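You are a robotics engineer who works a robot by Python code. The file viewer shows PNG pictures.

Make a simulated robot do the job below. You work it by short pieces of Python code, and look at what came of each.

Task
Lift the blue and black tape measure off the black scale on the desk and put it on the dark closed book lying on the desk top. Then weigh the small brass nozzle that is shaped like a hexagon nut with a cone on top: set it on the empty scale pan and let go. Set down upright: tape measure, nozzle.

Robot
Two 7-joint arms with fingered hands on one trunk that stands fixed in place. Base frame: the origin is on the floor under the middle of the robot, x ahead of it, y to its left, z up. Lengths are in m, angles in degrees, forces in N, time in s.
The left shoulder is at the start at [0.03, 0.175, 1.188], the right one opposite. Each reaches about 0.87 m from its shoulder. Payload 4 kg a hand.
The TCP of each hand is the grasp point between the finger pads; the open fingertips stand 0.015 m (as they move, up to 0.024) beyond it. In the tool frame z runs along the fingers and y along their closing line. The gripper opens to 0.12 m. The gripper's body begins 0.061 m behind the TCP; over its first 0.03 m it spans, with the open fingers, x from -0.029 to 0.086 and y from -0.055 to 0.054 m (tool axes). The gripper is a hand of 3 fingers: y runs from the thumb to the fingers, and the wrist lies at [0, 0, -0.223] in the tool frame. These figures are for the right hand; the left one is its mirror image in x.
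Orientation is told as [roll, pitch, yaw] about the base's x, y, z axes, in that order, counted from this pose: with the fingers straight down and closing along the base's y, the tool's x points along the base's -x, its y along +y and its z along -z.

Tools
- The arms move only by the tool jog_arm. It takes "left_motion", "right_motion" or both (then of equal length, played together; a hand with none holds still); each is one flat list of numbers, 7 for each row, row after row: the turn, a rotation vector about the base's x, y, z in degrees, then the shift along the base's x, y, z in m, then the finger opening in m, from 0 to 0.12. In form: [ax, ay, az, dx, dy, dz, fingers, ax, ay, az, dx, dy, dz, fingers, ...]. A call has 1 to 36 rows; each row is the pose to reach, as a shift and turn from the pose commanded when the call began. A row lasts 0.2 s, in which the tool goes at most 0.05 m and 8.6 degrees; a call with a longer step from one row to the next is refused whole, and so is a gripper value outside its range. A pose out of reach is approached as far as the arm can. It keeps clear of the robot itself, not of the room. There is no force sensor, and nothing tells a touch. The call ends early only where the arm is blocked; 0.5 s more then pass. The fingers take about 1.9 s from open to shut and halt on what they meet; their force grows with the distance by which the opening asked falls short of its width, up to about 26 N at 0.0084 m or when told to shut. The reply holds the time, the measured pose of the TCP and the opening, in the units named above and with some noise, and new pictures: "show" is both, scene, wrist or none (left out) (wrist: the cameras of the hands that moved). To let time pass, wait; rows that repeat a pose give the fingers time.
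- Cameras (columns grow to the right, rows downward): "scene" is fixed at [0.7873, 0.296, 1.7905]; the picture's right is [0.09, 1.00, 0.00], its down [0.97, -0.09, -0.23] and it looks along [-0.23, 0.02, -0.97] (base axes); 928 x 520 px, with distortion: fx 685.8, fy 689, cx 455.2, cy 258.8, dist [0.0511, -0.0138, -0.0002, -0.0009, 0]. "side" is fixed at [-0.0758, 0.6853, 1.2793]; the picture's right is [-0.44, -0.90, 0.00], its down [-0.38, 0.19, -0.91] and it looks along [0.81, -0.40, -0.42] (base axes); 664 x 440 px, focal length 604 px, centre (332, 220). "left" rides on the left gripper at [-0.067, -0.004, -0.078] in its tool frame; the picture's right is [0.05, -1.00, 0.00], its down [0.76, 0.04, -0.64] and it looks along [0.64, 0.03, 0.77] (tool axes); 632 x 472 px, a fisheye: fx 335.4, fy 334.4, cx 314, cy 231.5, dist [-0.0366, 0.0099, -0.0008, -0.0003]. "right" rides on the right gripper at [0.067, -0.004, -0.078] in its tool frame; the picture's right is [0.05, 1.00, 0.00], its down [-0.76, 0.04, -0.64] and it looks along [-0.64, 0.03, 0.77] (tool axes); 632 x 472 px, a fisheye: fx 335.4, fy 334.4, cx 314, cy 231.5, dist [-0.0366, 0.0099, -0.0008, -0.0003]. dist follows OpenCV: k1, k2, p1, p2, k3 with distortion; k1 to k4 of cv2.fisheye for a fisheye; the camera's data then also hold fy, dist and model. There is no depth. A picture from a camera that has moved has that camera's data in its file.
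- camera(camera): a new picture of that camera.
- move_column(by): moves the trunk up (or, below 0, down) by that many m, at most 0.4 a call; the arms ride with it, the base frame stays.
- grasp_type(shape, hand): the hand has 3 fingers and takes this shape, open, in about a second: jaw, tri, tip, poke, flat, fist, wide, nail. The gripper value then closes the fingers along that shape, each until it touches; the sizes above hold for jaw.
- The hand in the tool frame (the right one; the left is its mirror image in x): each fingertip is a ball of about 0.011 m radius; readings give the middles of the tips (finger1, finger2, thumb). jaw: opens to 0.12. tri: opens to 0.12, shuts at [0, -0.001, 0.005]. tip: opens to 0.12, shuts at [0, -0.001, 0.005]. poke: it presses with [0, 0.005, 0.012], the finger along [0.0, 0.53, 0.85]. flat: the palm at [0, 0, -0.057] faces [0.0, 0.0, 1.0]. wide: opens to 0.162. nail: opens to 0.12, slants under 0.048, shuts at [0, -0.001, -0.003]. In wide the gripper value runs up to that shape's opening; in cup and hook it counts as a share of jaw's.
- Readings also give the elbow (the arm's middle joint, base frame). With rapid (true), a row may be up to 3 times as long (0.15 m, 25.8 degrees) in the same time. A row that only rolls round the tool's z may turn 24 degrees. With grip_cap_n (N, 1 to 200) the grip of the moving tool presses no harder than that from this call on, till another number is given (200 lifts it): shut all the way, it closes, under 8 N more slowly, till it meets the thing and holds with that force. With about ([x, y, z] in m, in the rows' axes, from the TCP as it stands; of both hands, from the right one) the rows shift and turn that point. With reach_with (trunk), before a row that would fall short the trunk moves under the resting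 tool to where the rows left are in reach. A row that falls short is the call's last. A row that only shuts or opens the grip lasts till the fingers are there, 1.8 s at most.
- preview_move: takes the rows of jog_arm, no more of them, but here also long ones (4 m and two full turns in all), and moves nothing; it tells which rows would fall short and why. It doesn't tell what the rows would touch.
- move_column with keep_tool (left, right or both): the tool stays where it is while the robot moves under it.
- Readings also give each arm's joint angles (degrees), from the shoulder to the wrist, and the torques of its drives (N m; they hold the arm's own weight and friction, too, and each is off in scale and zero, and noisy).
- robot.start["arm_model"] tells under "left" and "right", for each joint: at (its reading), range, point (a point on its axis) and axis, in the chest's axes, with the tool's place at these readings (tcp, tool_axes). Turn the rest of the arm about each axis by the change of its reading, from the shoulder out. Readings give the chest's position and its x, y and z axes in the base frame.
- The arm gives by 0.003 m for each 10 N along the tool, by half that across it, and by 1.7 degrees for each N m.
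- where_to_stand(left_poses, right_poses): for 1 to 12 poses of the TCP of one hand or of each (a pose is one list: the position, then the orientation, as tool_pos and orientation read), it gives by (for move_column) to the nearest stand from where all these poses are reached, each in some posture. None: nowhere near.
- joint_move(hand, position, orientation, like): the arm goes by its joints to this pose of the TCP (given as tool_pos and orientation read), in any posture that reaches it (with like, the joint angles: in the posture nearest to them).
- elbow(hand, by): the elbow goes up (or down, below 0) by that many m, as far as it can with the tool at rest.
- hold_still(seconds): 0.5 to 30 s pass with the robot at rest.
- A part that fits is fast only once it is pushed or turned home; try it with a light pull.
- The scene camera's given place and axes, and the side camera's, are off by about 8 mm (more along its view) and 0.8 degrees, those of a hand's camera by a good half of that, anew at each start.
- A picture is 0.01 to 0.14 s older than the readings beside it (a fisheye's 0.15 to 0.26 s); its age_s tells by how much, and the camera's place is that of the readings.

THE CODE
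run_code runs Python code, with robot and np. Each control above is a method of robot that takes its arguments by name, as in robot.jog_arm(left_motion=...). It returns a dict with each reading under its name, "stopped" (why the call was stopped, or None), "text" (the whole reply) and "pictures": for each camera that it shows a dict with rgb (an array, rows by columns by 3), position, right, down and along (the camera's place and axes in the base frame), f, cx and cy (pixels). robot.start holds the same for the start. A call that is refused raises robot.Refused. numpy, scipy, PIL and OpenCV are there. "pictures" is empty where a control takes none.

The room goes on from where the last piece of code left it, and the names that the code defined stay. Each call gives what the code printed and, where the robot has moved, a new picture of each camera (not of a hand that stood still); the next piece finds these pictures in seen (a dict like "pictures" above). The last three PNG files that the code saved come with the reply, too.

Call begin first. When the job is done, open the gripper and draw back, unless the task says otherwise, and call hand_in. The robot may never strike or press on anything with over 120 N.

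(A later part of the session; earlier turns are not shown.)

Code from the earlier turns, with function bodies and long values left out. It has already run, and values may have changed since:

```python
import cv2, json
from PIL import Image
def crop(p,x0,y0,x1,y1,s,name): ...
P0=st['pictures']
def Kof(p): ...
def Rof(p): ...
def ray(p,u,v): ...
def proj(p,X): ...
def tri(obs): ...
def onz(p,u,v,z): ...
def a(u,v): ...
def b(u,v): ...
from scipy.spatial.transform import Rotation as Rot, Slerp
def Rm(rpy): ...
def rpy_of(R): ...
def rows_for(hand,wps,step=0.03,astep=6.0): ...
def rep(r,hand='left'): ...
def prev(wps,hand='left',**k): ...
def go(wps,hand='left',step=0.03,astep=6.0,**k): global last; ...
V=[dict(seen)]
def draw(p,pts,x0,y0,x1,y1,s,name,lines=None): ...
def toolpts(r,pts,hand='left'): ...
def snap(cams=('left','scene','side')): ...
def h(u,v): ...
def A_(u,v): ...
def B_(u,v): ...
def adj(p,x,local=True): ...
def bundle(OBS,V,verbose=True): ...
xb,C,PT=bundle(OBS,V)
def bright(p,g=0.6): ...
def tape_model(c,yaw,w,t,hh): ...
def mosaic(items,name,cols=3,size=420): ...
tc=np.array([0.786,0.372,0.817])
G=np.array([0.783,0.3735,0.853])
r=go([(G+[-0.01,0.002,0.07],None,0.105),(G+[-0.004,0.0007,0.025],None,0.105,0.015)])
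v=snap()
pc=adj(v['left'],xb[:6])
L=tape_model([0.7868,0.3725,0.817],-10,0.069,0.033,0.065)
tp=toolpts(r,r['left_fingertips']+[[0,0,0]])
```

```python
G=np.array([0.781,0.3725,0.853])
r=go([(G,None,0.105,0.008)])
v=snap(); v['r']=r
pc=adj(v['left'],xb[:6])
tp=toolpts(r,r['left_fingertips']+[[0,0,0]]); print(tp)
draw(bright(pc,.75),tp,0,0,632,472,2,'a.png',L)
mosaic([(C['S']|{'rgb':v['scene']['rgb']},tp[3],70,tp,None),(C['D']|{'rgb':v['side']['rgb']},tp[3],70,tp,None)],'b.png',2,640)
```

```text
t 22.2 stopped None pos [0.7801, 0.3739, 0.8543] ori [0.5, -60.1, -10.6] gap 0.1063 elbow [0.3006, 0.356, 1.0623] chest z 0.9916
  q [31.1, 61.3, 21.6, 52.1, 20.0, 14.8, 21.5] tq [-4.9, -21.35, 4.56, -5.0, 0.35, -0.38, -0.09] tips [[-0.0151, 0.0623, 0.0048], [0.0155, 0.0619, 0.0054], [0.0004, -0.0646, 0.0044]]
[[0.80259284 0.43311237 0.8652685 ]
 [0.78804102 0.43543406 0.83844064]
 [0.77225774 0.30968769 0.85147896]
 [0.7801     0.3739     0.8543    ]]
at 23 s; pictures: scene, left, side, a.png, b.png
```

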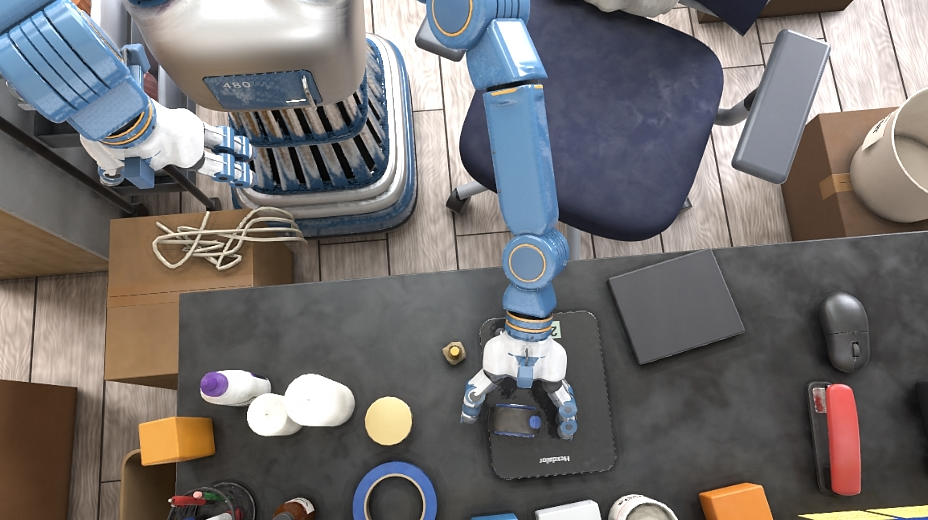

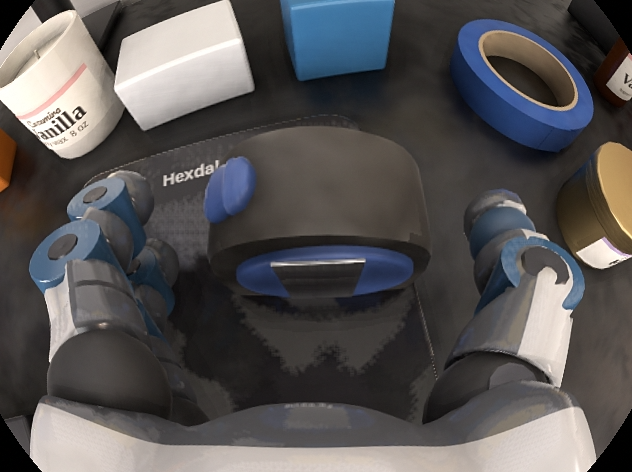

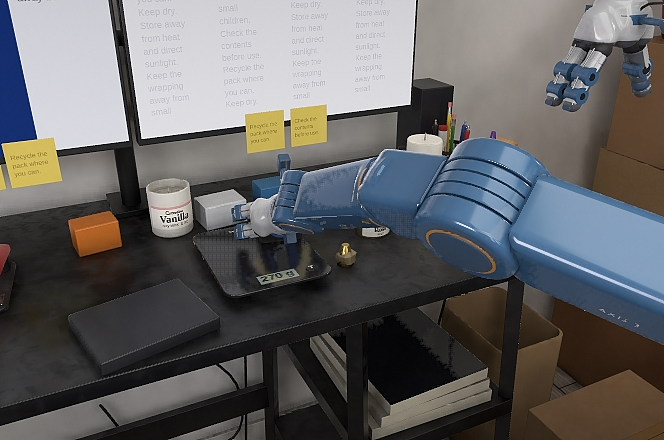

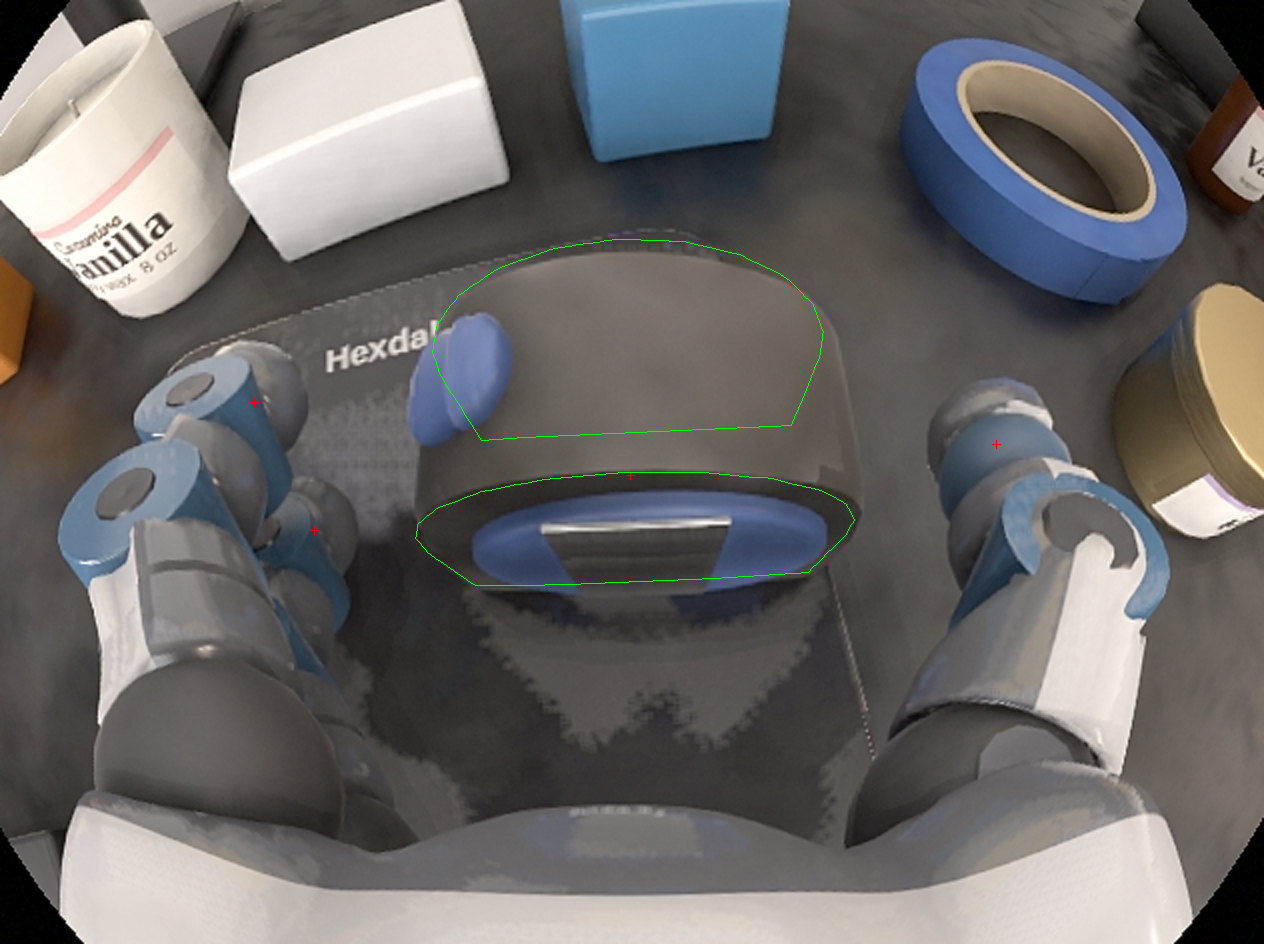

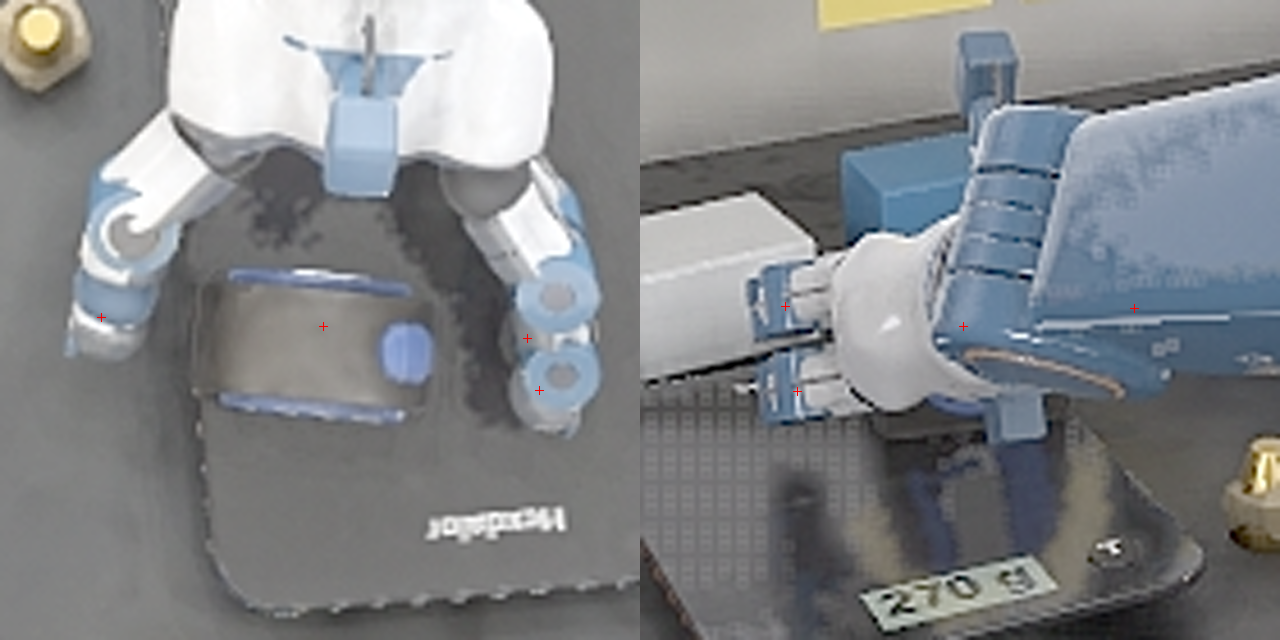

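```python
G=np.array([0.781,0.371,0.8525])
r=go([(G,None,0.085)])
r=go([(None,None,0.078),(None,None,0.074),(None,None,0.070),(None,None,0.066),(None,None,0.062),(None,None,0.055)],grip_cap_n=16)
r=robot.hold_still(seconds=0.6); rep(r); rg=r
v=snap(); v['r']=r; Vg=v
pc=adj(v['left'],xb[:6])
tp=toolpts(r,r['left_fingertips']+[[0,0,0]]); print(tp)
draw(bright(pc,.75),tp,0,0,632,472,2,'a.png',L)
mosaic([(C['S']|{'rgb':v['scene']['rgb']},tp[3],70,tp,None),(C['D']|{'rgb':v['side']['rgb']},tp[3],70,tp,None)],'b.png',2,640)
```

```text
t 23.4 stopped None pos [0.781, 0.3714, 0.8531] ori [0.5, -60.1, -10.6] gap 0.0967 elbow [0.3029, 0.3581, 1.0648] chest z 0.9916
  q [31.0, 61.3, 21.6, 52.4, 20.0, 14.5, 21.5] tq [-5.24, -21.31, 4.15, -5.29, 0.31, -0.39, -0.08] tips [[-0.0155, 0.0551, 0.0061], [0.0145, 0.0569, 0.006], [-0.0004, -0.057, 0.0042]]
t 25.4 stopped None pos [0.781, 0.3713, 0.8528] ori [0.6, -60.1, -10.7] gap 0.0638 elbow [0.3029, 0.3581, 1.0648] chest z 0.9916
  q [30.9, 61.3, 21.6, 52.4, 20.0, 14.4, 21.5] tq [-4.91, -21.56, 3.93, -5.69, 0.35, -0.47, -0.04] tips [[-0.015, 0.0415, 0.004], [0.0154, 0.0453, 0.0047], [-0.0002, -0.0432, 0.0032]]
t 26.0 stopped None pos [0.781, 0.3714, 0.8528] ori [0.6, -60.1, -10.7] gap 0.0638 elbow [0.3029, 0.3581, 1.0648] chest z 0.9916
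  q [30.9, 61.3, 21.5, 52.4, 20.0, 14.5, 21.5] tq [-4.64, -21.65, 4.54, -5.61, 0.4, -0.51, -0.07] tips [[-0.015, 0.0415, 0.004], [0.0154, 0.0453, 0.0047], [-0.0002, -0.0432, 0.0032]]
[[0.79909675 0.41025523 0.86402624]
 [0.78547541 0.4167035  0.83734349]
 [0.77619486 0.32838003 0.8511528 ]
 [0.781      0.3714     0.8528    ]]
at 27 s; pictures: scene, left, side, a.png, b.png
```

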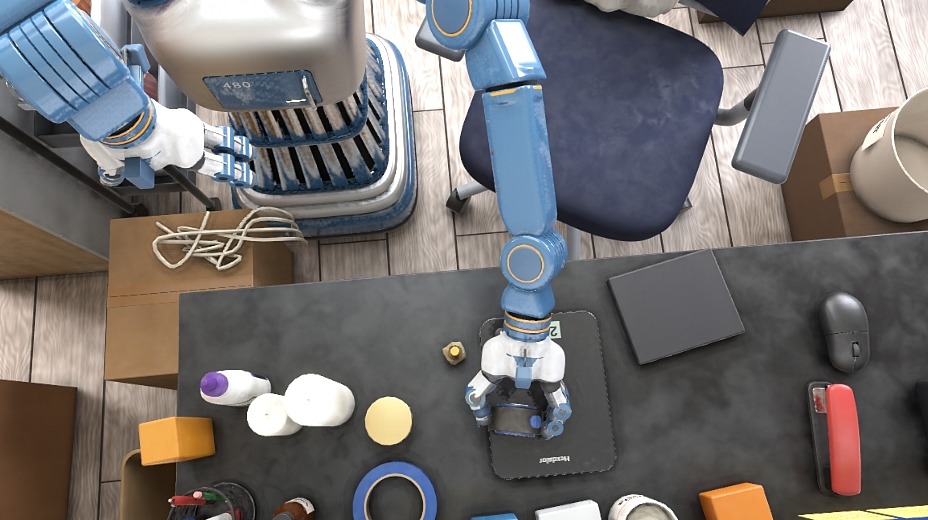

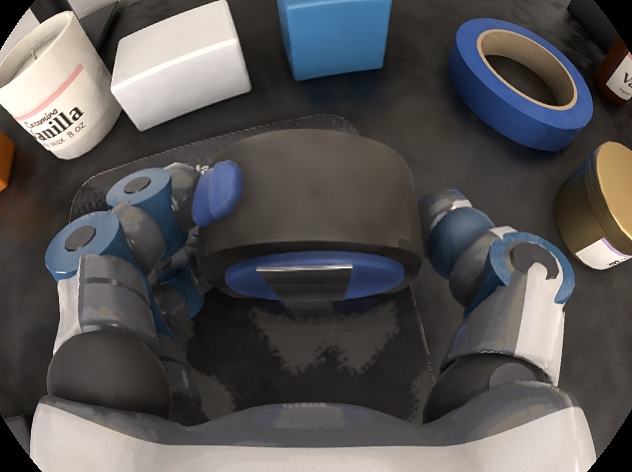

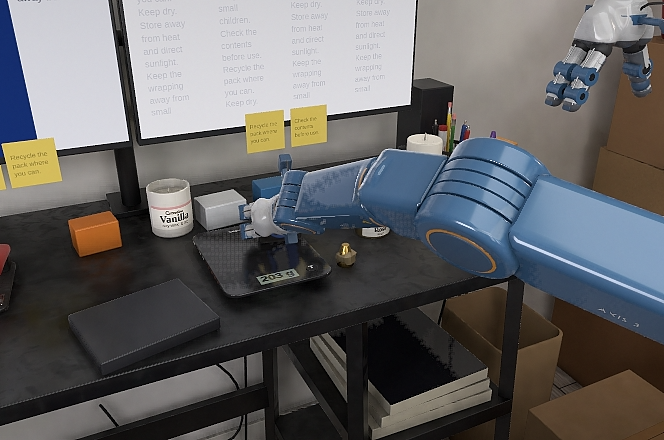

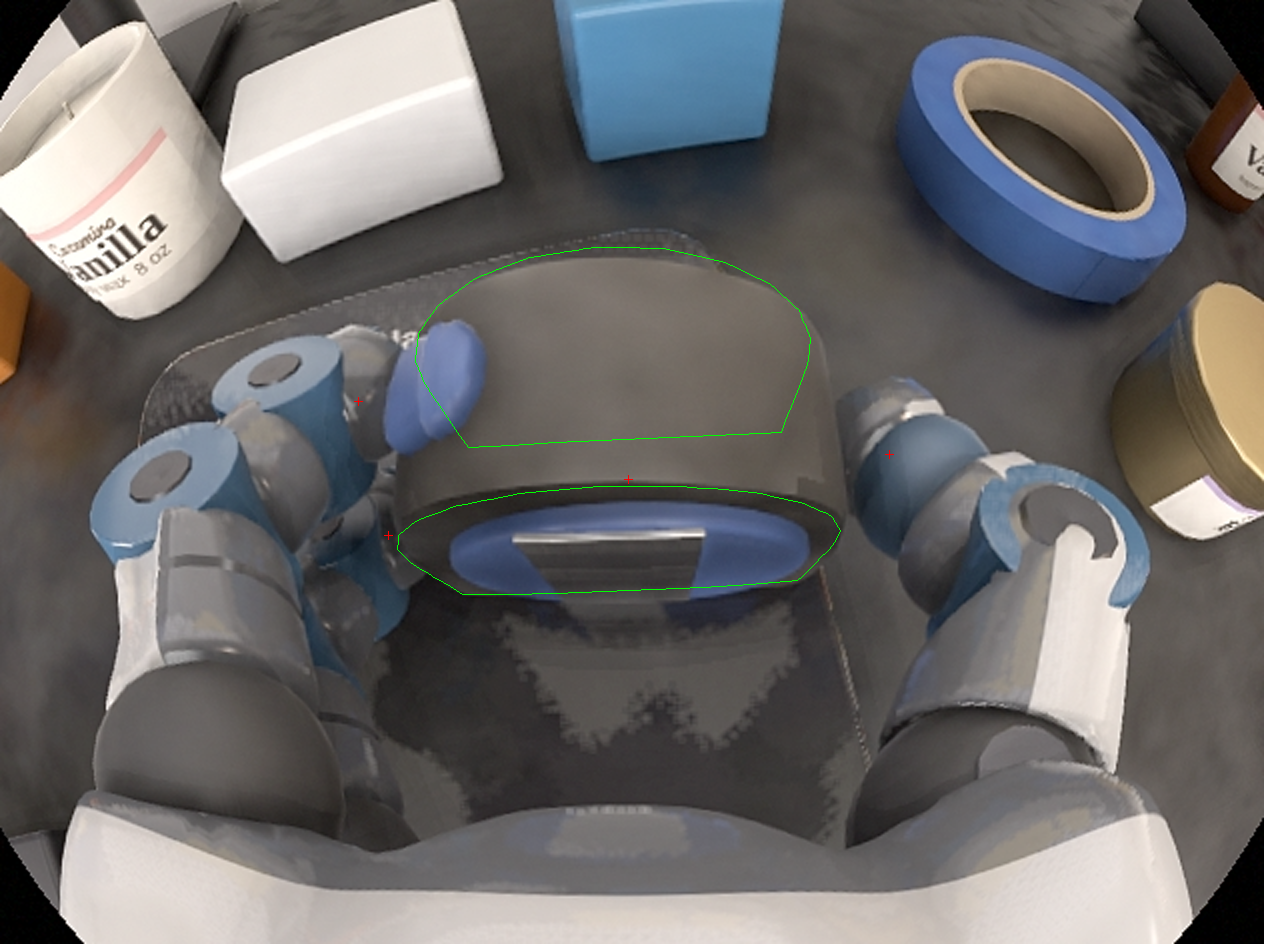

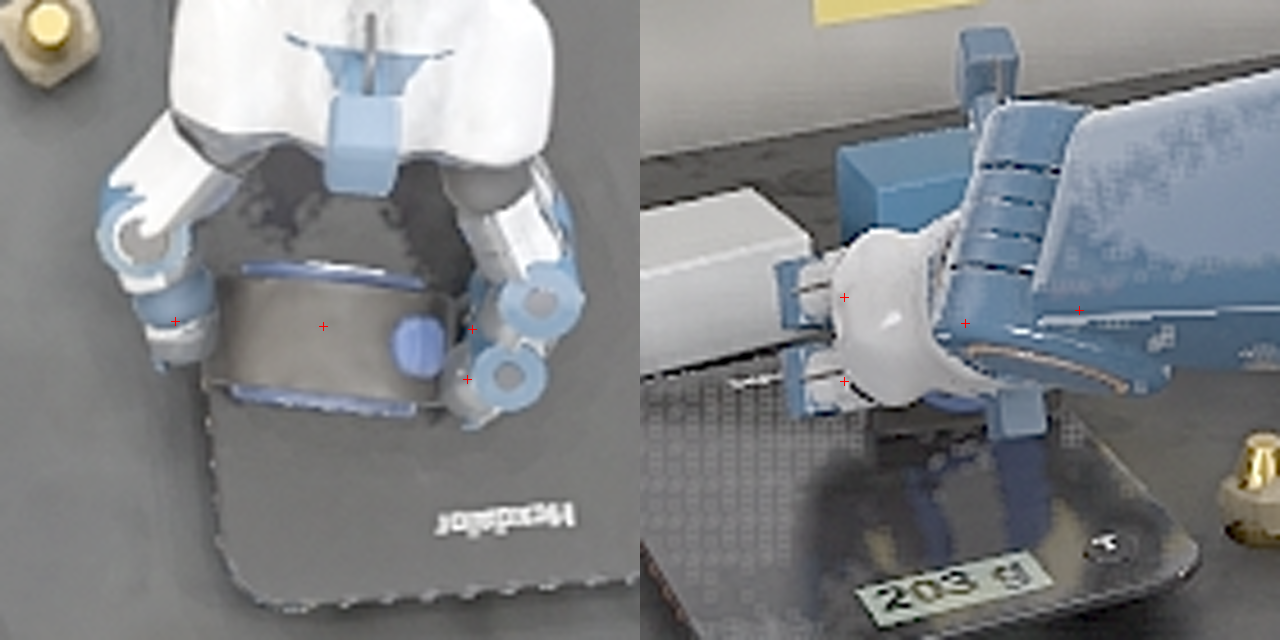

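```python
r=go([(G+[0,0,0.02],None,None,0.005)])
r=robot.hold_still(seconds=0.8); rep(r)
v=snap(); v['r']=r
def pair(p1,p2,name,box=(100,90,520,340),s=3):
    ims=[draw(bright(p,.7),None,*box,s,None) for p in (p1,p2)]
    Image.fromarray(np.vstack(ims)).save(name)
pair(Vg['left'],v['left'],'a.png',s=2)
```

```text
t 27.7 stopped None pos [0.7813, 0.3716, 0.8736] ori [0.4, -60.1, -10.5] gap 0.0636 elbow [0.3, 0.3536, 1.0789] chest z 0.9916
  q [29.6, 58.9, 19.6, 52.9, 20.2, 15.6, 23.7] tq [-5.87, -22.95, 4.73, -6.22, 0.44, -0.57, -0.1] tips [[-0.015, 0.0415, 0.004], [0.0168, 0.044, 0.0056], [-0.0002, -0.0432, 0.0032]]
t 28.5 stopped None pos [0.7811, 0.3715, 0.8744] ori [0.4, -60.1, -10.6] gap 0.0636 elbow [0.2972, 0.3524, 1.0788] chest z 0.9916
  q [29.5, 59.1, 19.5, 52.6, 20.2, 15.8, 23.8] tq [-5.68, -23.35, 5.12, -6.19, 0.5, -0.7, -0.15] tips [[-0.015, 0.0415, 0.004], [0.0168, 0.044, 0.0056], [-0.0002, -0.0432, 0.0032]]
at 29 s; pictures: scene, left, side, a.png
```

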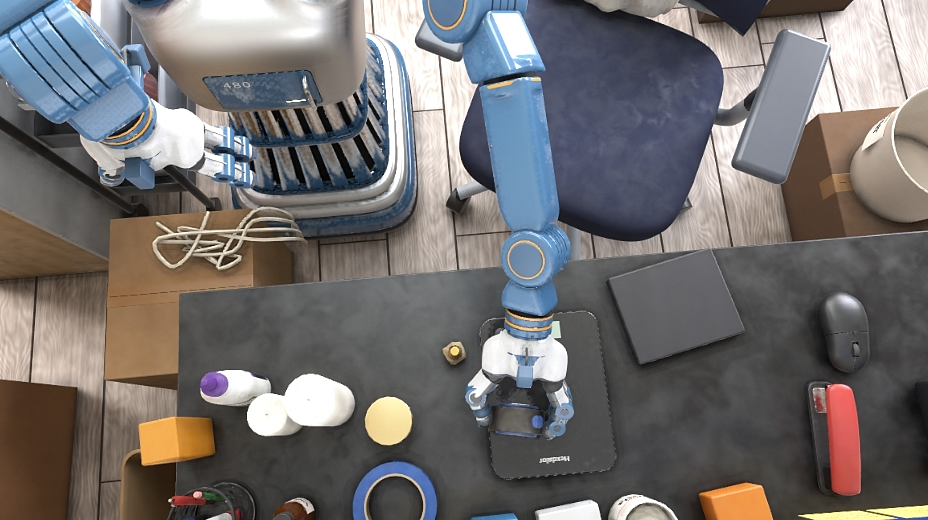

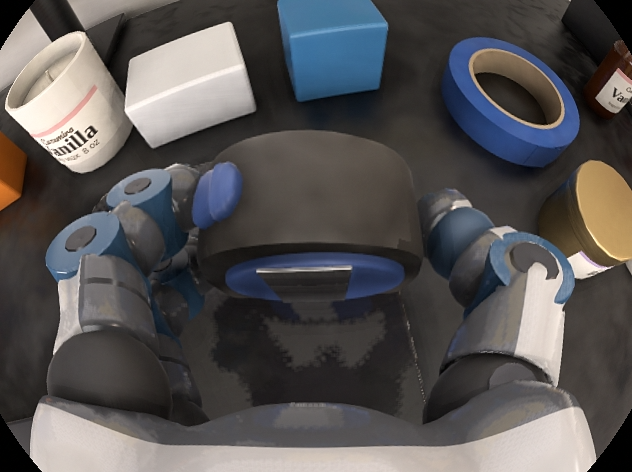

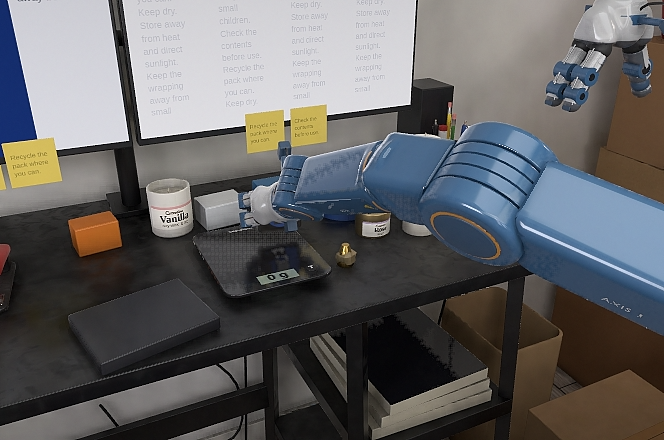

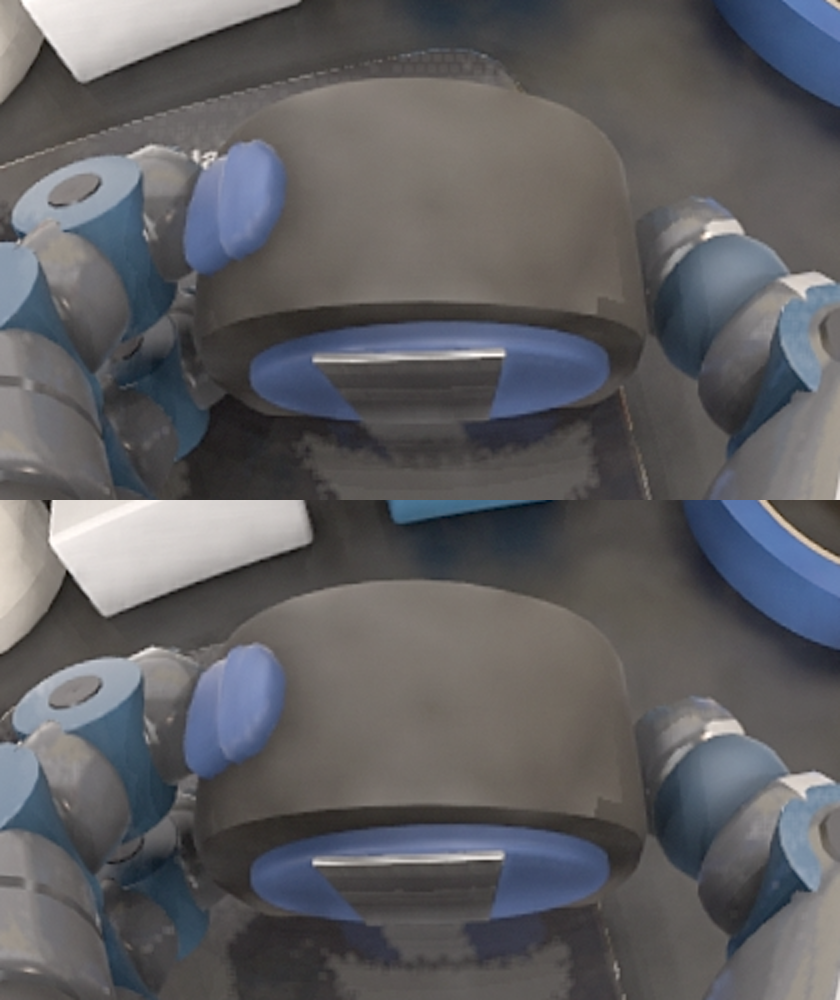

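```python
B=np.array([0.640,0.620,0.8525])
prev([(G+[0,0,0.055],None,None),(B+[0,0,0.055],[0,-60,13],None),(B,None,None)],step=0.02)
r=go([(G+[0,0,0.055],None,None,0.01),(B+[0,0,0.055],[0,-60,13],None,0.018),(B+[0,0,0.025],None,None,0.008)])
v=snap(); v['r']=r; Vb=v
pair(Vg['left'],v['left'],'a.png',s=2)
tp=toolpts(r,r['left_fingertips']+[[0,0,0]])
bk=[[PT[k] for k in ('book1','book2','book3','book4','book1')]]
mosaic([(C['S']|{'rgb':v['scene']['rgb']},tp[3],90,tp,bk),(C['D']|{'rgb':v['side']['rgb']},tp[3],100,tp,bk)],'b.png',2,640)
```

```text
20 every row is in reach
left fingertips at the last pose, as now bent (base frame): [[0.641, 0.663, 0.865], [0.626, 0.663, 0.837], [0.652, 0.579, 0.852]]
t 34.2 stopped None pos [0.6396, 0.6225, 0.8788] ori [0.1, -59.9, 12.9] gap 0.0636 elbow [0.1934, 0.4433, 1.1033] chest z 0.9916
  q [55.5, 48.3, 26.8, 63.4, 25.9, 9.6, 19.2] tq [-3.84, -23.01, 5.35, -6.47, 0.36, -0.51, -0.11] tips [[-0.015, 0.0415, 0.004], [0.0168, 0.044, 0.0056], [-0.0002, -0.0432, 0.0032]]
at 35 s; pictures: scene, left, side, a.png, b.png
```

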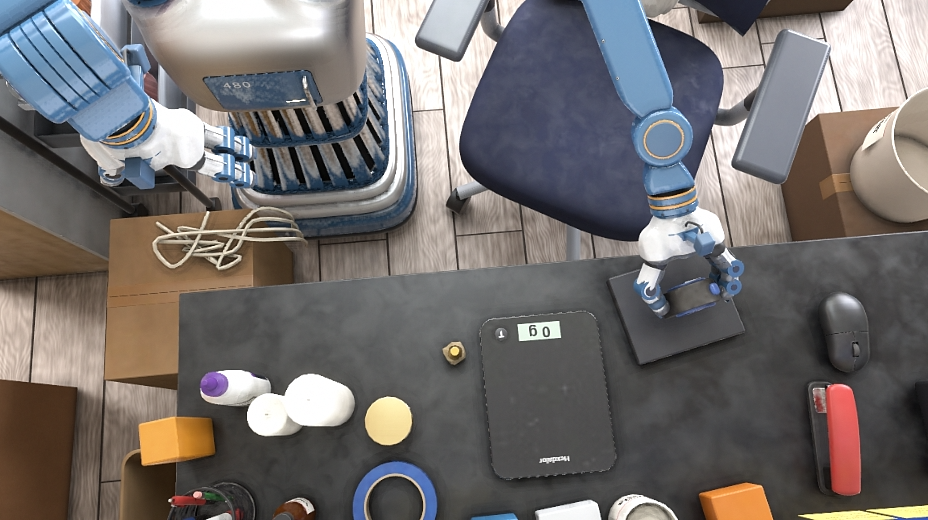

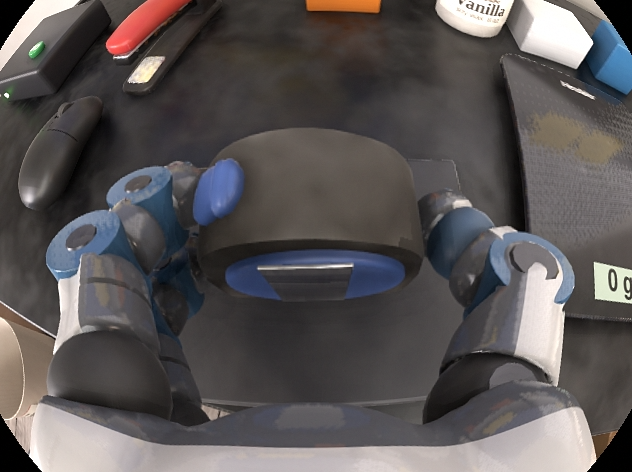

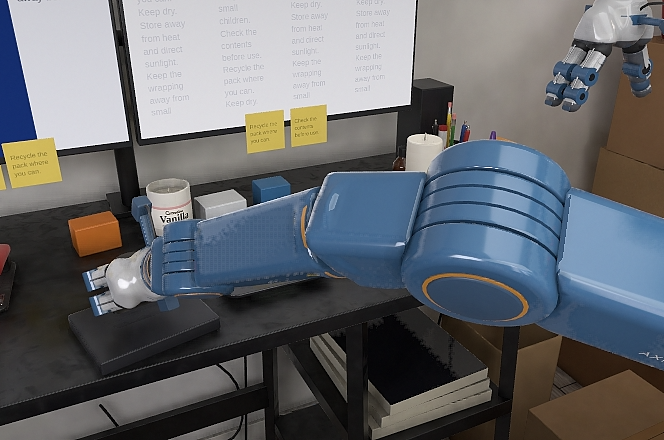

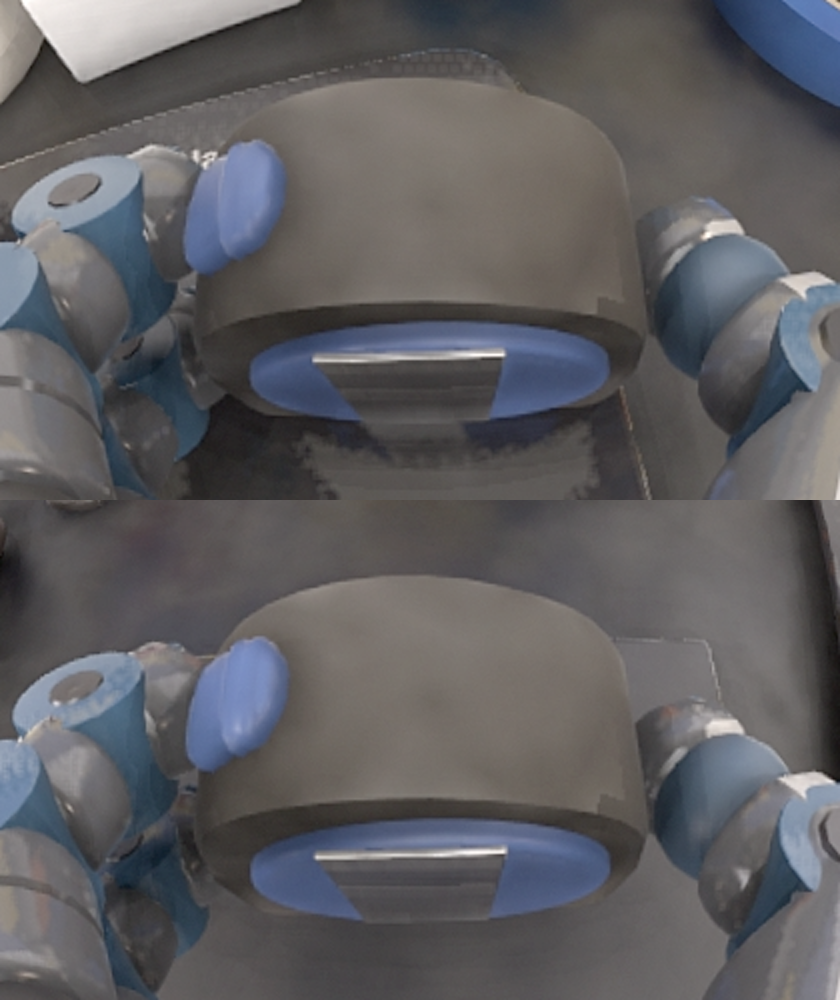

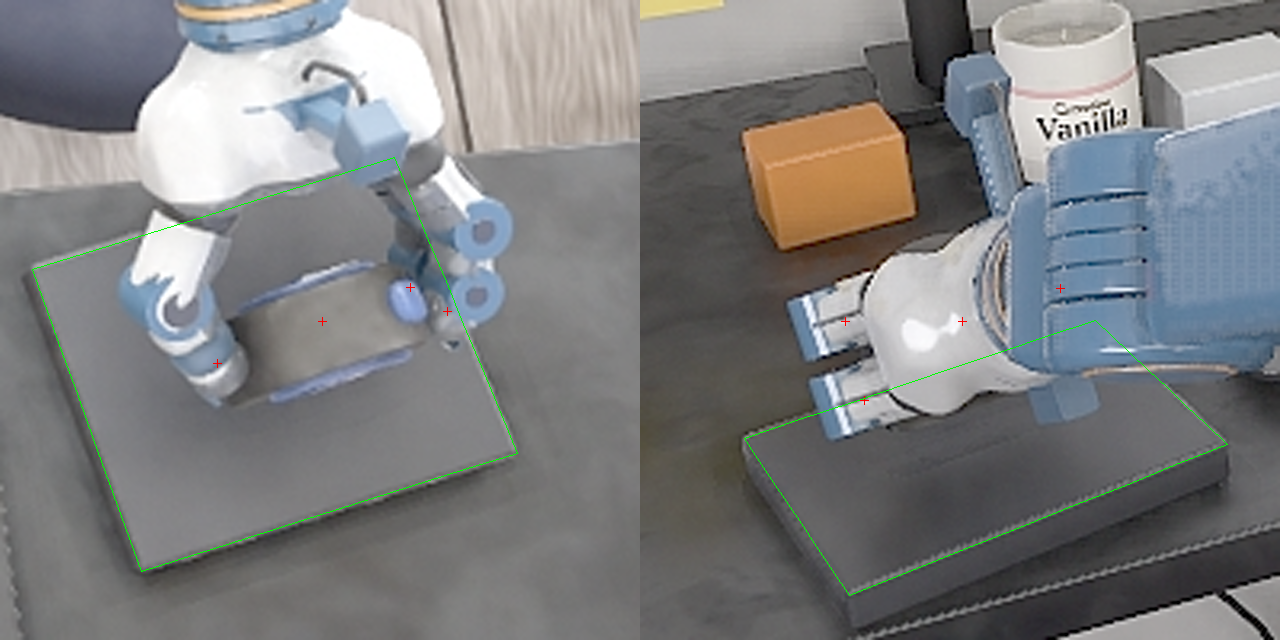

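```python
def avg(n=4):
    T=[];P_=[]
    for i in range(n):
        q=robot.hold_still(seconds=0.5); T.append(q['left_joint torques']); P_.append(q['left_tool_pos']+q['left_orientation'])
    return np.mean(P_,0).round(4),np.mean(T,0).round(2),q
for z in (0.862,0.858,0.856,0.854,0.8525):
    r=go([([0.640,0.619,z],None,None,0.005)])
    p_,t_,q=avg(2); print('   >>',z,p_,t_,q['left_fingertips'])
v=snap(); v['r']=q
pair(Vb['left'],v['left'],'a.png',s=2)
```

```text
t 35.7 stopped None pos [0.6412, 0.6202, 0.8629] ori [0.0, -59.9, 12.9] gap 0.0634 elbow [0.1959, 0.4477, 1.0918] chest z 0.9916
  q [56.6, 50.2, 28.7, 63.4, 25.6, 8.3, 17.5] tq [-3.55, -23.2, 5.88, -6.39, 0.26, -0.58, -0.17] tips [[-0.0153, 0.0405, 0.0054], [0.0157, 0.044, 0.0045], [-0.0003, -0.044, 0.0037]]
   >> 0.862 [  0.6402   0.6196   0.8633   0.1    -59.9     12.9   ] [ -3.58 -22.99   6.05  -5.87   0.29  -0.53  -0.13] [[-0.0153, 0.0405, 0.0054], [0.0154, 0.0445, 0.0038], [-0.0003, -0.044, 0.0037]]
t 37.2 stopped None pos [0.6404, 0.6191, 0.8595] ori [0.0, -59.9, 12.9] gap 0.0634 elbow [0.1997, 0.4488, 1.091] chest z 0.9916
  q [56.8, 50.7, 29.2, 63.4, 25.5, 7.9, 17.1] tq [-3.29, -22.21, 5.9, -5.59, 0.21, -0.6, -0.15] tips [[-0.0153, 0.0405, 0.0054], [0.0154, 0.0445, 0.0038], [-0.0003, -0.044, 0.0037]]
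   >> 0.858 [ 6.399e-01  6.193e-01  8.591e-01  5.000e-02 -5.990e+01  1.290e+01] [ -3.73 -22.72   5.78  -6.14   0.26  -0.47  -0.1 ] [[-0.0153, 0.0405, 0.0054], [0.0154, 0.0445, 0.0038], [-0.0003, -0.044, 0.0037]]
t 38.8 stopped None pos [0.6395, 0.6204, 0.8573] ori [0.1, -59.9, 12.9] gap 0.0634 elbow [0.1957, 0.4465, 1.0862] chest z 0.9916
  q [57.2, 51.0, 29.6, 63.4, 25.4, 7.8, 16.8] tq [-3.37, -22.51, 6.13, -5.94, 0.26, -0.57, -0.14] tips [[-0.0153, 0.0405, 0.0054], [0.0154, 0.0445, 0.0038], [-0.0003, -0.044, 0.0037]]
   >> 0.856 [  0.6395   0.6204   0.8572   0.1    -59.9     12.9   ] [ -3.76 -22.66   5.8   -6.     0.32  -0.48  -0.11] [[-0.0153, 0.0405, 0.0054], [0.0154, 0.0445, 0.0038], [-0.0003, -0.044, 0.0037]]
t 40.5 stopped None pos [0.64, 0.6182, 0.8555] ori [0.1, -59.9, 12.9] gap 0.0634 elbow [0.1968, 0.4509, 1.0866] chest z 0.9916
  q [57.4, 51.2, 29.9, 63.4, 25.3, 7.6, 16.5] tq [-3.48, -22.07, 5.83, -5.91, 0.24, -0.45, -0.13] tips [[-0.0153, 0.0405, 0.0054], [0.0154, 0.0445, 0.0038], [-0.0003, -0.044, 0.0037]]
   >> 0.854 [  0.6399   0.6182   0.8555   0.2    -59.9     12.8   ] [ -3.69 -22.16   5.74  -5.6    0.26  -0.41  -0.08] [[-0.0148, 0.0403, 0.0051], [0.0154, 0.0445, 0.0038], [-0.0003, -0.044, 0.0037]]
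t 41.8 stopped None pos [0.6403, 0.6181, 0.8552] ori [0.3, -60.0, 12.8] gap 0.0635 elbow [0.1969, 0.4501, 1.0858] chest z 0.9917
  q [57.4, 51.4, 30.1, 63.3, 25.3, 7.5, 16.4] tq [-2.89, -20.08, 5.16, -4.9, 0.11, -0.3, -0.19] tips [[-0.015, 0.0406, 0.004], [0.0154, 0.0445, 0.0038], [-0.0003, -0.044, 0.0037]]
   >> 0.8525 [  0.6402   0.6181   0.855    0.2    -60.05    12.95  ] [ -2.52 -19.24   3.98  -4.32   0.14  -0.22  -0.13] [[-0.015, 0.0406, 0.004], [0.0154, 0.0445, 0.0038], [-0.0003, -0.044, 0.0037]]
at 43 s; pictures: scene, left, side, a.png
```

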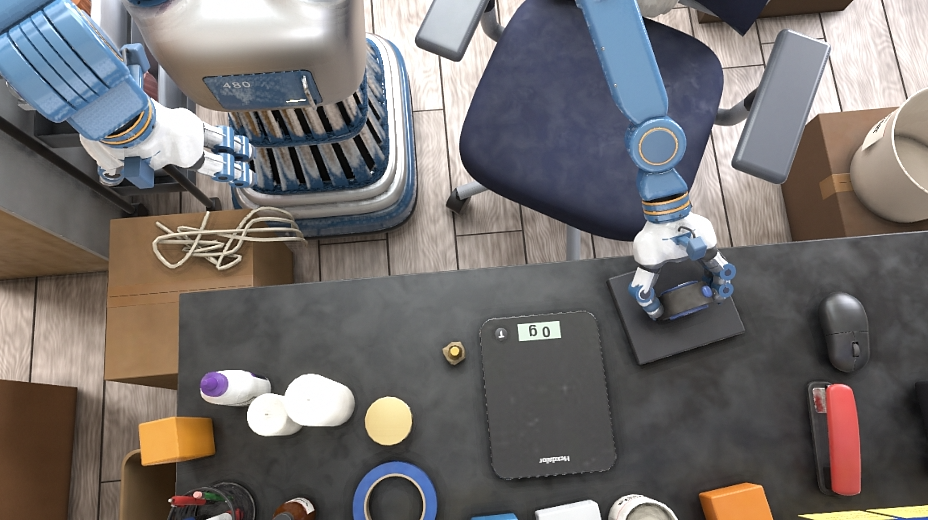

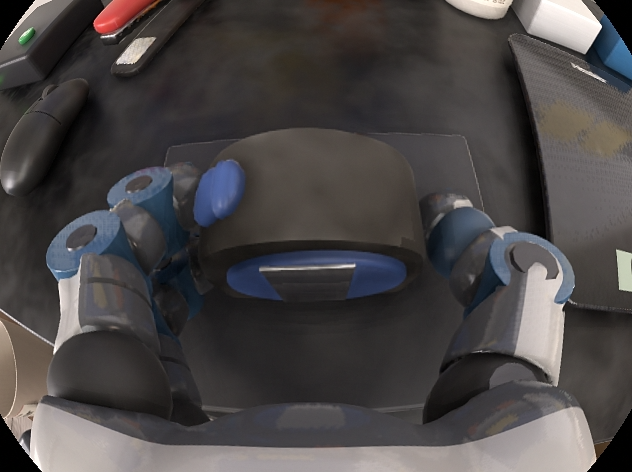

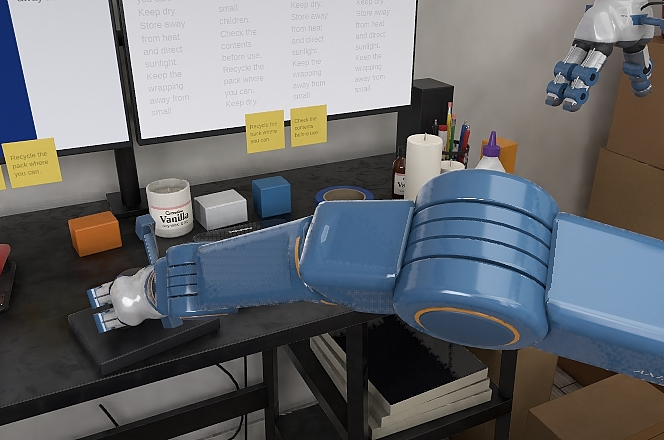

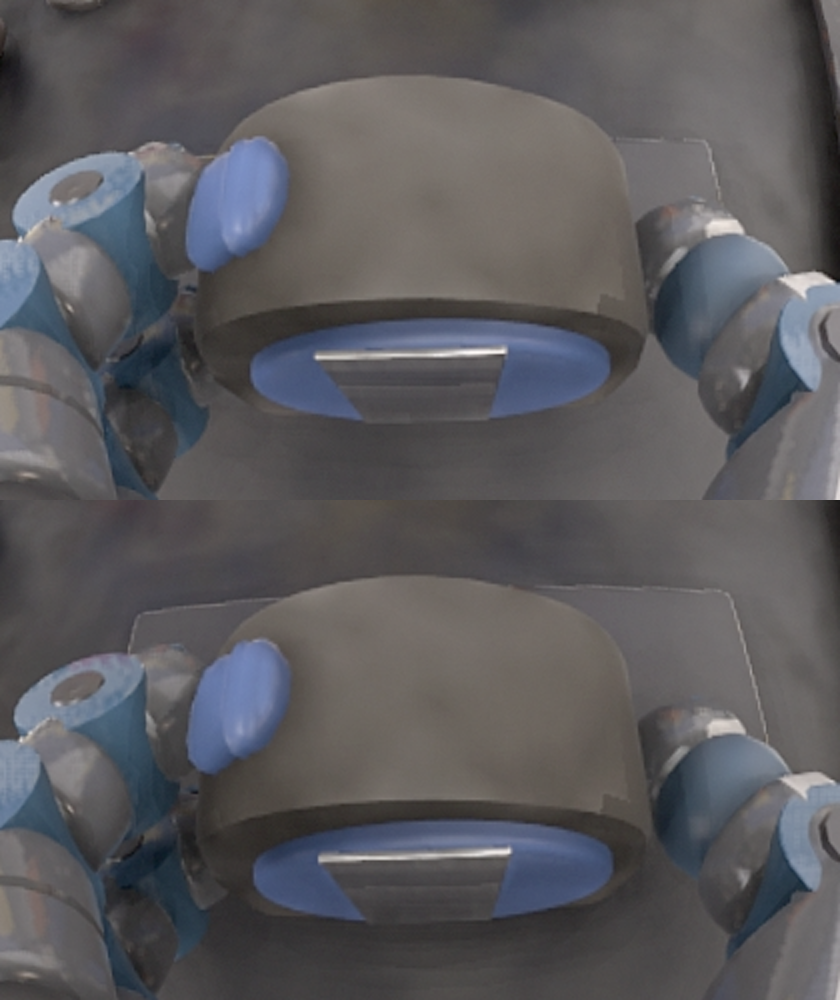

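```python
r=go([([0.640,0.619,0.853],None,0.060),(None,None,0.064),(None,None,0.068),(None,None,0.072),(None,None,0.078),(None,None,0.086),(None,None,0.095),(None,None,0.105)])
r=robot.hold_still(seconds=0.6); rep(r)
```

```text
t 46.9 stopped None pos [0.6402, 0.6203, 0.8534] ori [0.3, -59.9, 12.9] gap 0.1046 elbow [0.1968, 0.4479, 1.0847] chest z 0.9916
  q [57.4, 51.5, 30.0, 63.2, 25.3, 7.6, 16.4] tq [-2.99, -20.96, 5.09, -4.78, 0.15, -0.32, -0.13] tips [[-0.0153, 0.0632, 0.0045], [0.0147, 0.0631, 0.0048], [-0.0007, -0.0651, 0.003]]
t 47.5 stopped None pos [0.6402, 0.6203, 0.8534] ori [0.3, -59.9, 12.9] gap 0.1047 elbow [0.1968, 0.4479, 1.0847] chest z 0.9916
  q [57.4, 51.5, 30.0, 63.2, 25.3, 7.6, 16.4] tq [-3.3, -20.64, 4.9, -4.93, 0.22, -0.29, -0.11] tips [[-0.0153, 0.0632, 0.0045], [0.0147, 0.0631, 0.0048], [-0.0007, -0.0651, 0.003]]
at 48 s; pictures: scene, left, side
```

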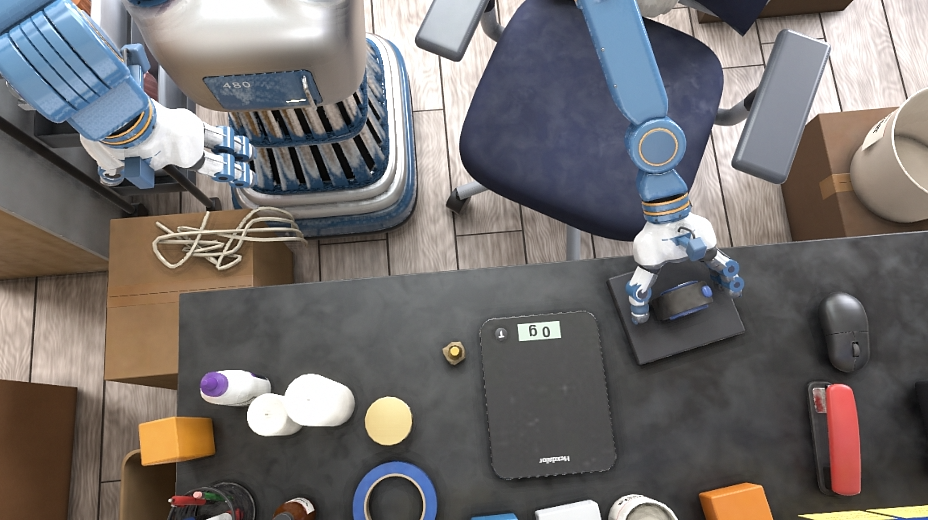

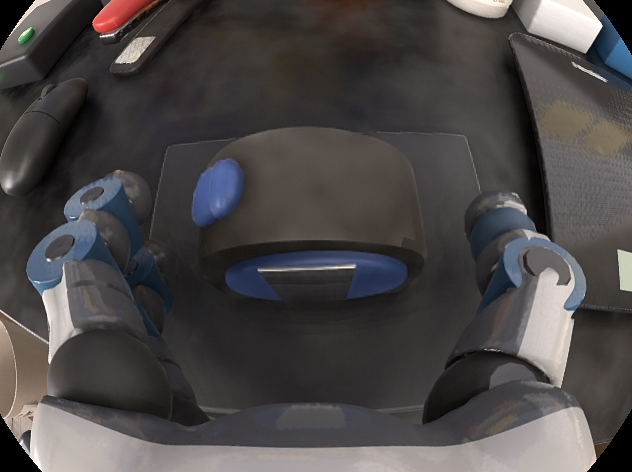

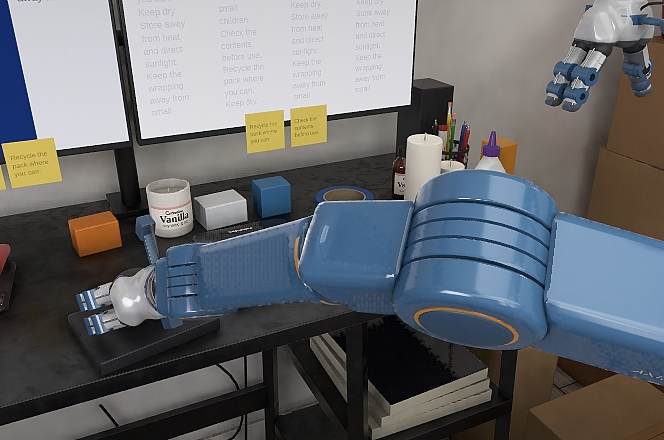

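```python
r=go([([0.625,0.6165,0.89],None,None,0.01),([0.60,0.61,0.96],None,None,0.02)])
va=snap()
r=go([([0.63,0.42,0.95],[0,-50,10],0.105),([0.66,0.31,0.90],[0,-50,10],0.105,0.02)])
v=snap(); v['r']=r; V.append(v); print(len(V))
N=PT['noz']
pc=adj(v['left'],xb[:6])
items=[(C[1],N-[0,0,.012],30,None,None),(C[2],N-[0,0,.012],35,None,None),(C[3],N-[0,0,.012],35,None,None),(pc,N-[0,0,.012],50,None,None),(C['S'],N-[0,0,.012],20,None,None),(C['D'],N-[0,0,.012],20,None,None)]
mosaic(items,'a.png')
```

```text
t 49.9 stopped None pos [0.6007, 0.6105, 0.9615] ori [0.3, -59.9, 12.9] gap 0.1047 elbow [0.1598, 0.4252, 1.1735] chest z 0.9916
  q [57.7, 34.0, 26.0, 74.3, 28.0, 12.1, 22.8] tq [-2.43, -18.81, 4.71, -5.71, 0.26, -0.52, -0.15] tips [[-0.0153, 0.0632, 0.0045], [0.0147, 0.0631, 0.0048], [-0.0007, -0.0651, 0.003]]
t 53.7 stopped None pos [0.6582, 0.3108, 0.9017] ori [-0.2, -50.0, 10.0] gap 0.1047 elbow [0.2471, 0.25, 1.2326] chest z 0.9877
  q [-7.9, 34.8, -24.5, 97.6, 24.8, -4.7, 59.3] tq [-3.58, -15.43, 0.95, -5.68, 0.03, -0.9, -0.14] tips [[-0.0153, 0.0632, 0.0045], [0.0147, 0.0631, 0.0048], [-0.0007, -0.0651, 0.003]]
7
at 54 s; pictures: scene, left, side, a.png
```

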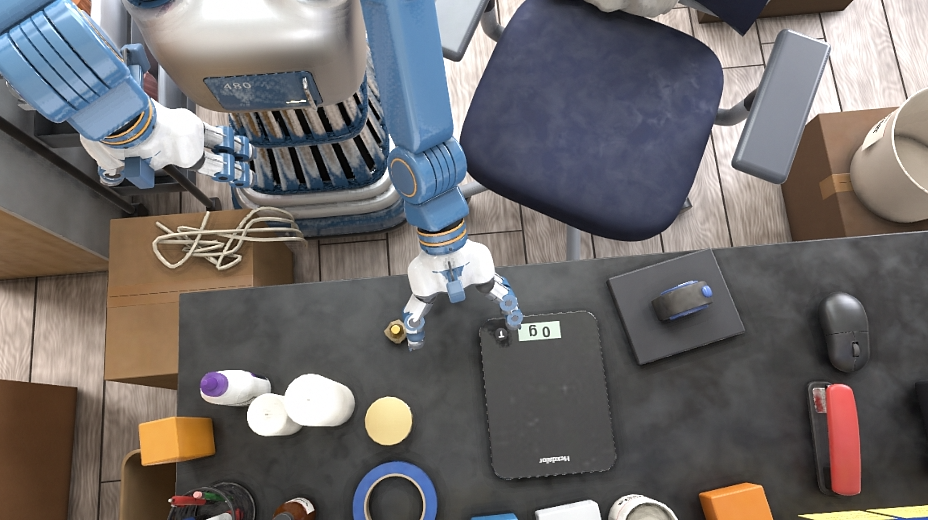

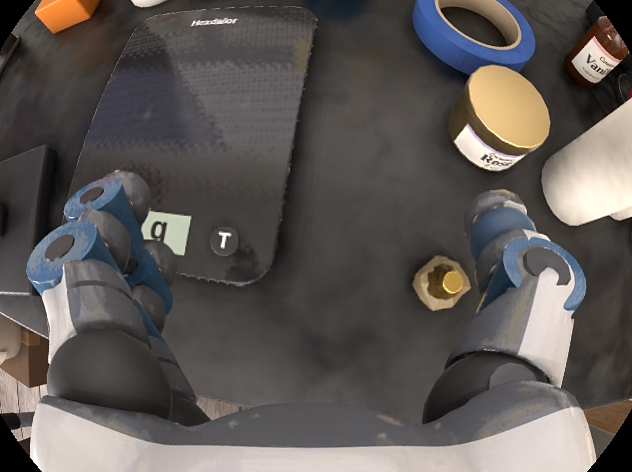

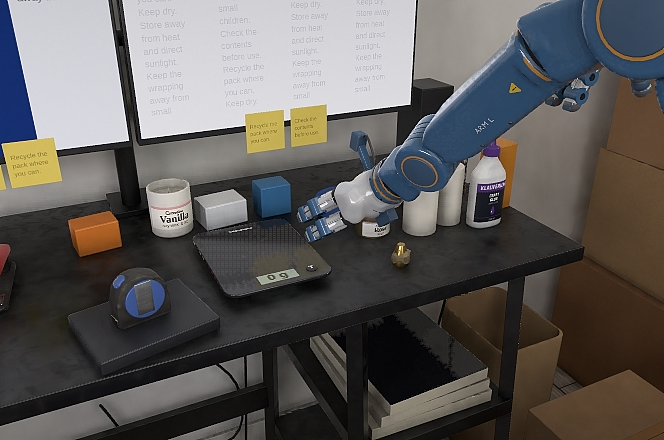

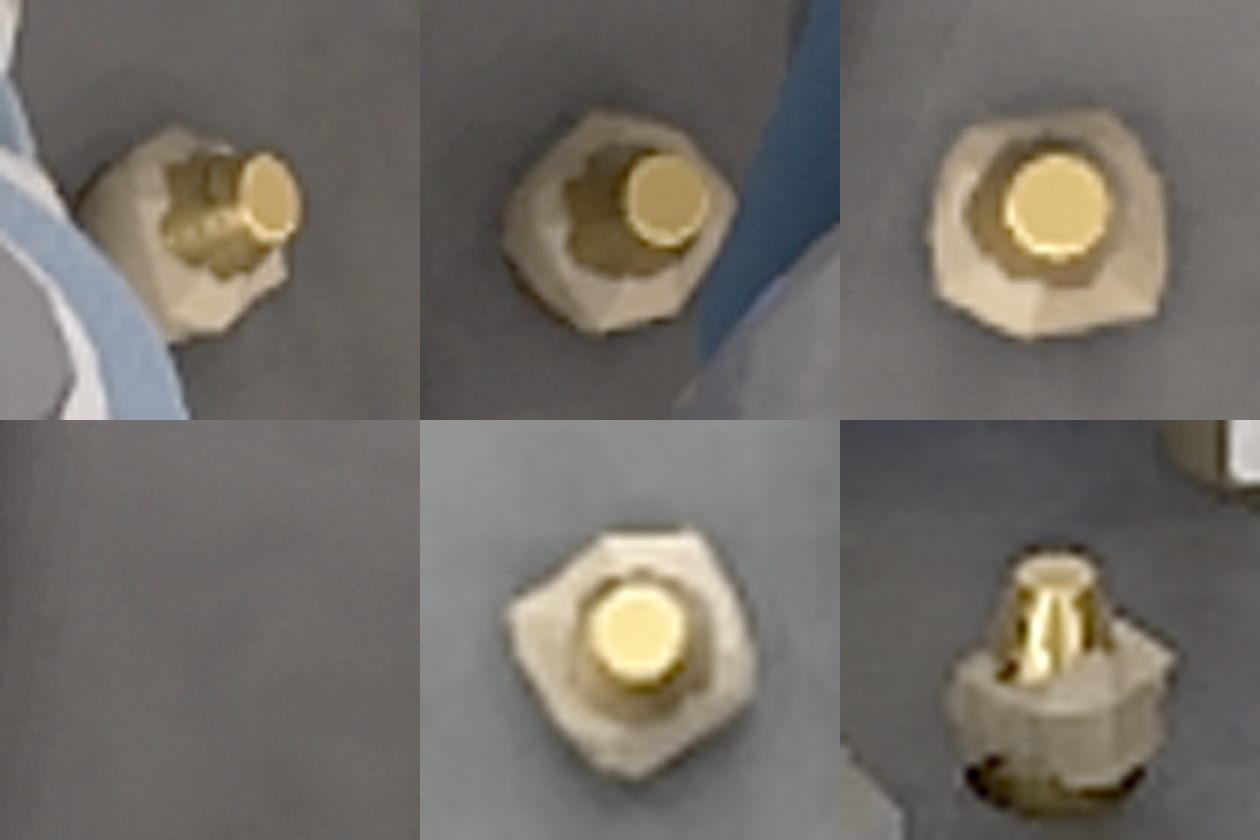

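```python
Image.fromarray(np.vstack([draw(p,None,180,230,780,500,2,None) for p in (va['scene'],v['scene'])])).save('a.png')
N2,e=tri([(C['S'],396,329),(C['D'],401,244),(pc,453,282)]); print(N2,e)
robot.hold_still(seconds=2)
w=snap(); pc=adj(w['left'],xb[:6])
items=[(pc,N2-[0,0,.012],45,[N2],None),(C['S']|{'rgb':w['scene']['rgb']},N2-[0,0,.012],20,[N2],None),(C['D']|{'rgb':w['side']['rgb']},N2-[0,0,.012],20,[N2],None)]
mosaic(items,'b.png')
d=cv2.absdiff(w['scene']['rgb'],P0['scene']['rgb']); Image.fromarray(np.clip(d.astype(int)*3,0,255).astype(np.uint8)).save('c.png')
```

```text
[0.6507 0.2235 0.8271] [0.0059, 0.0076, 0.0132]
at 57 s; pictures: scene, side, a.png, b.png, c.png
```

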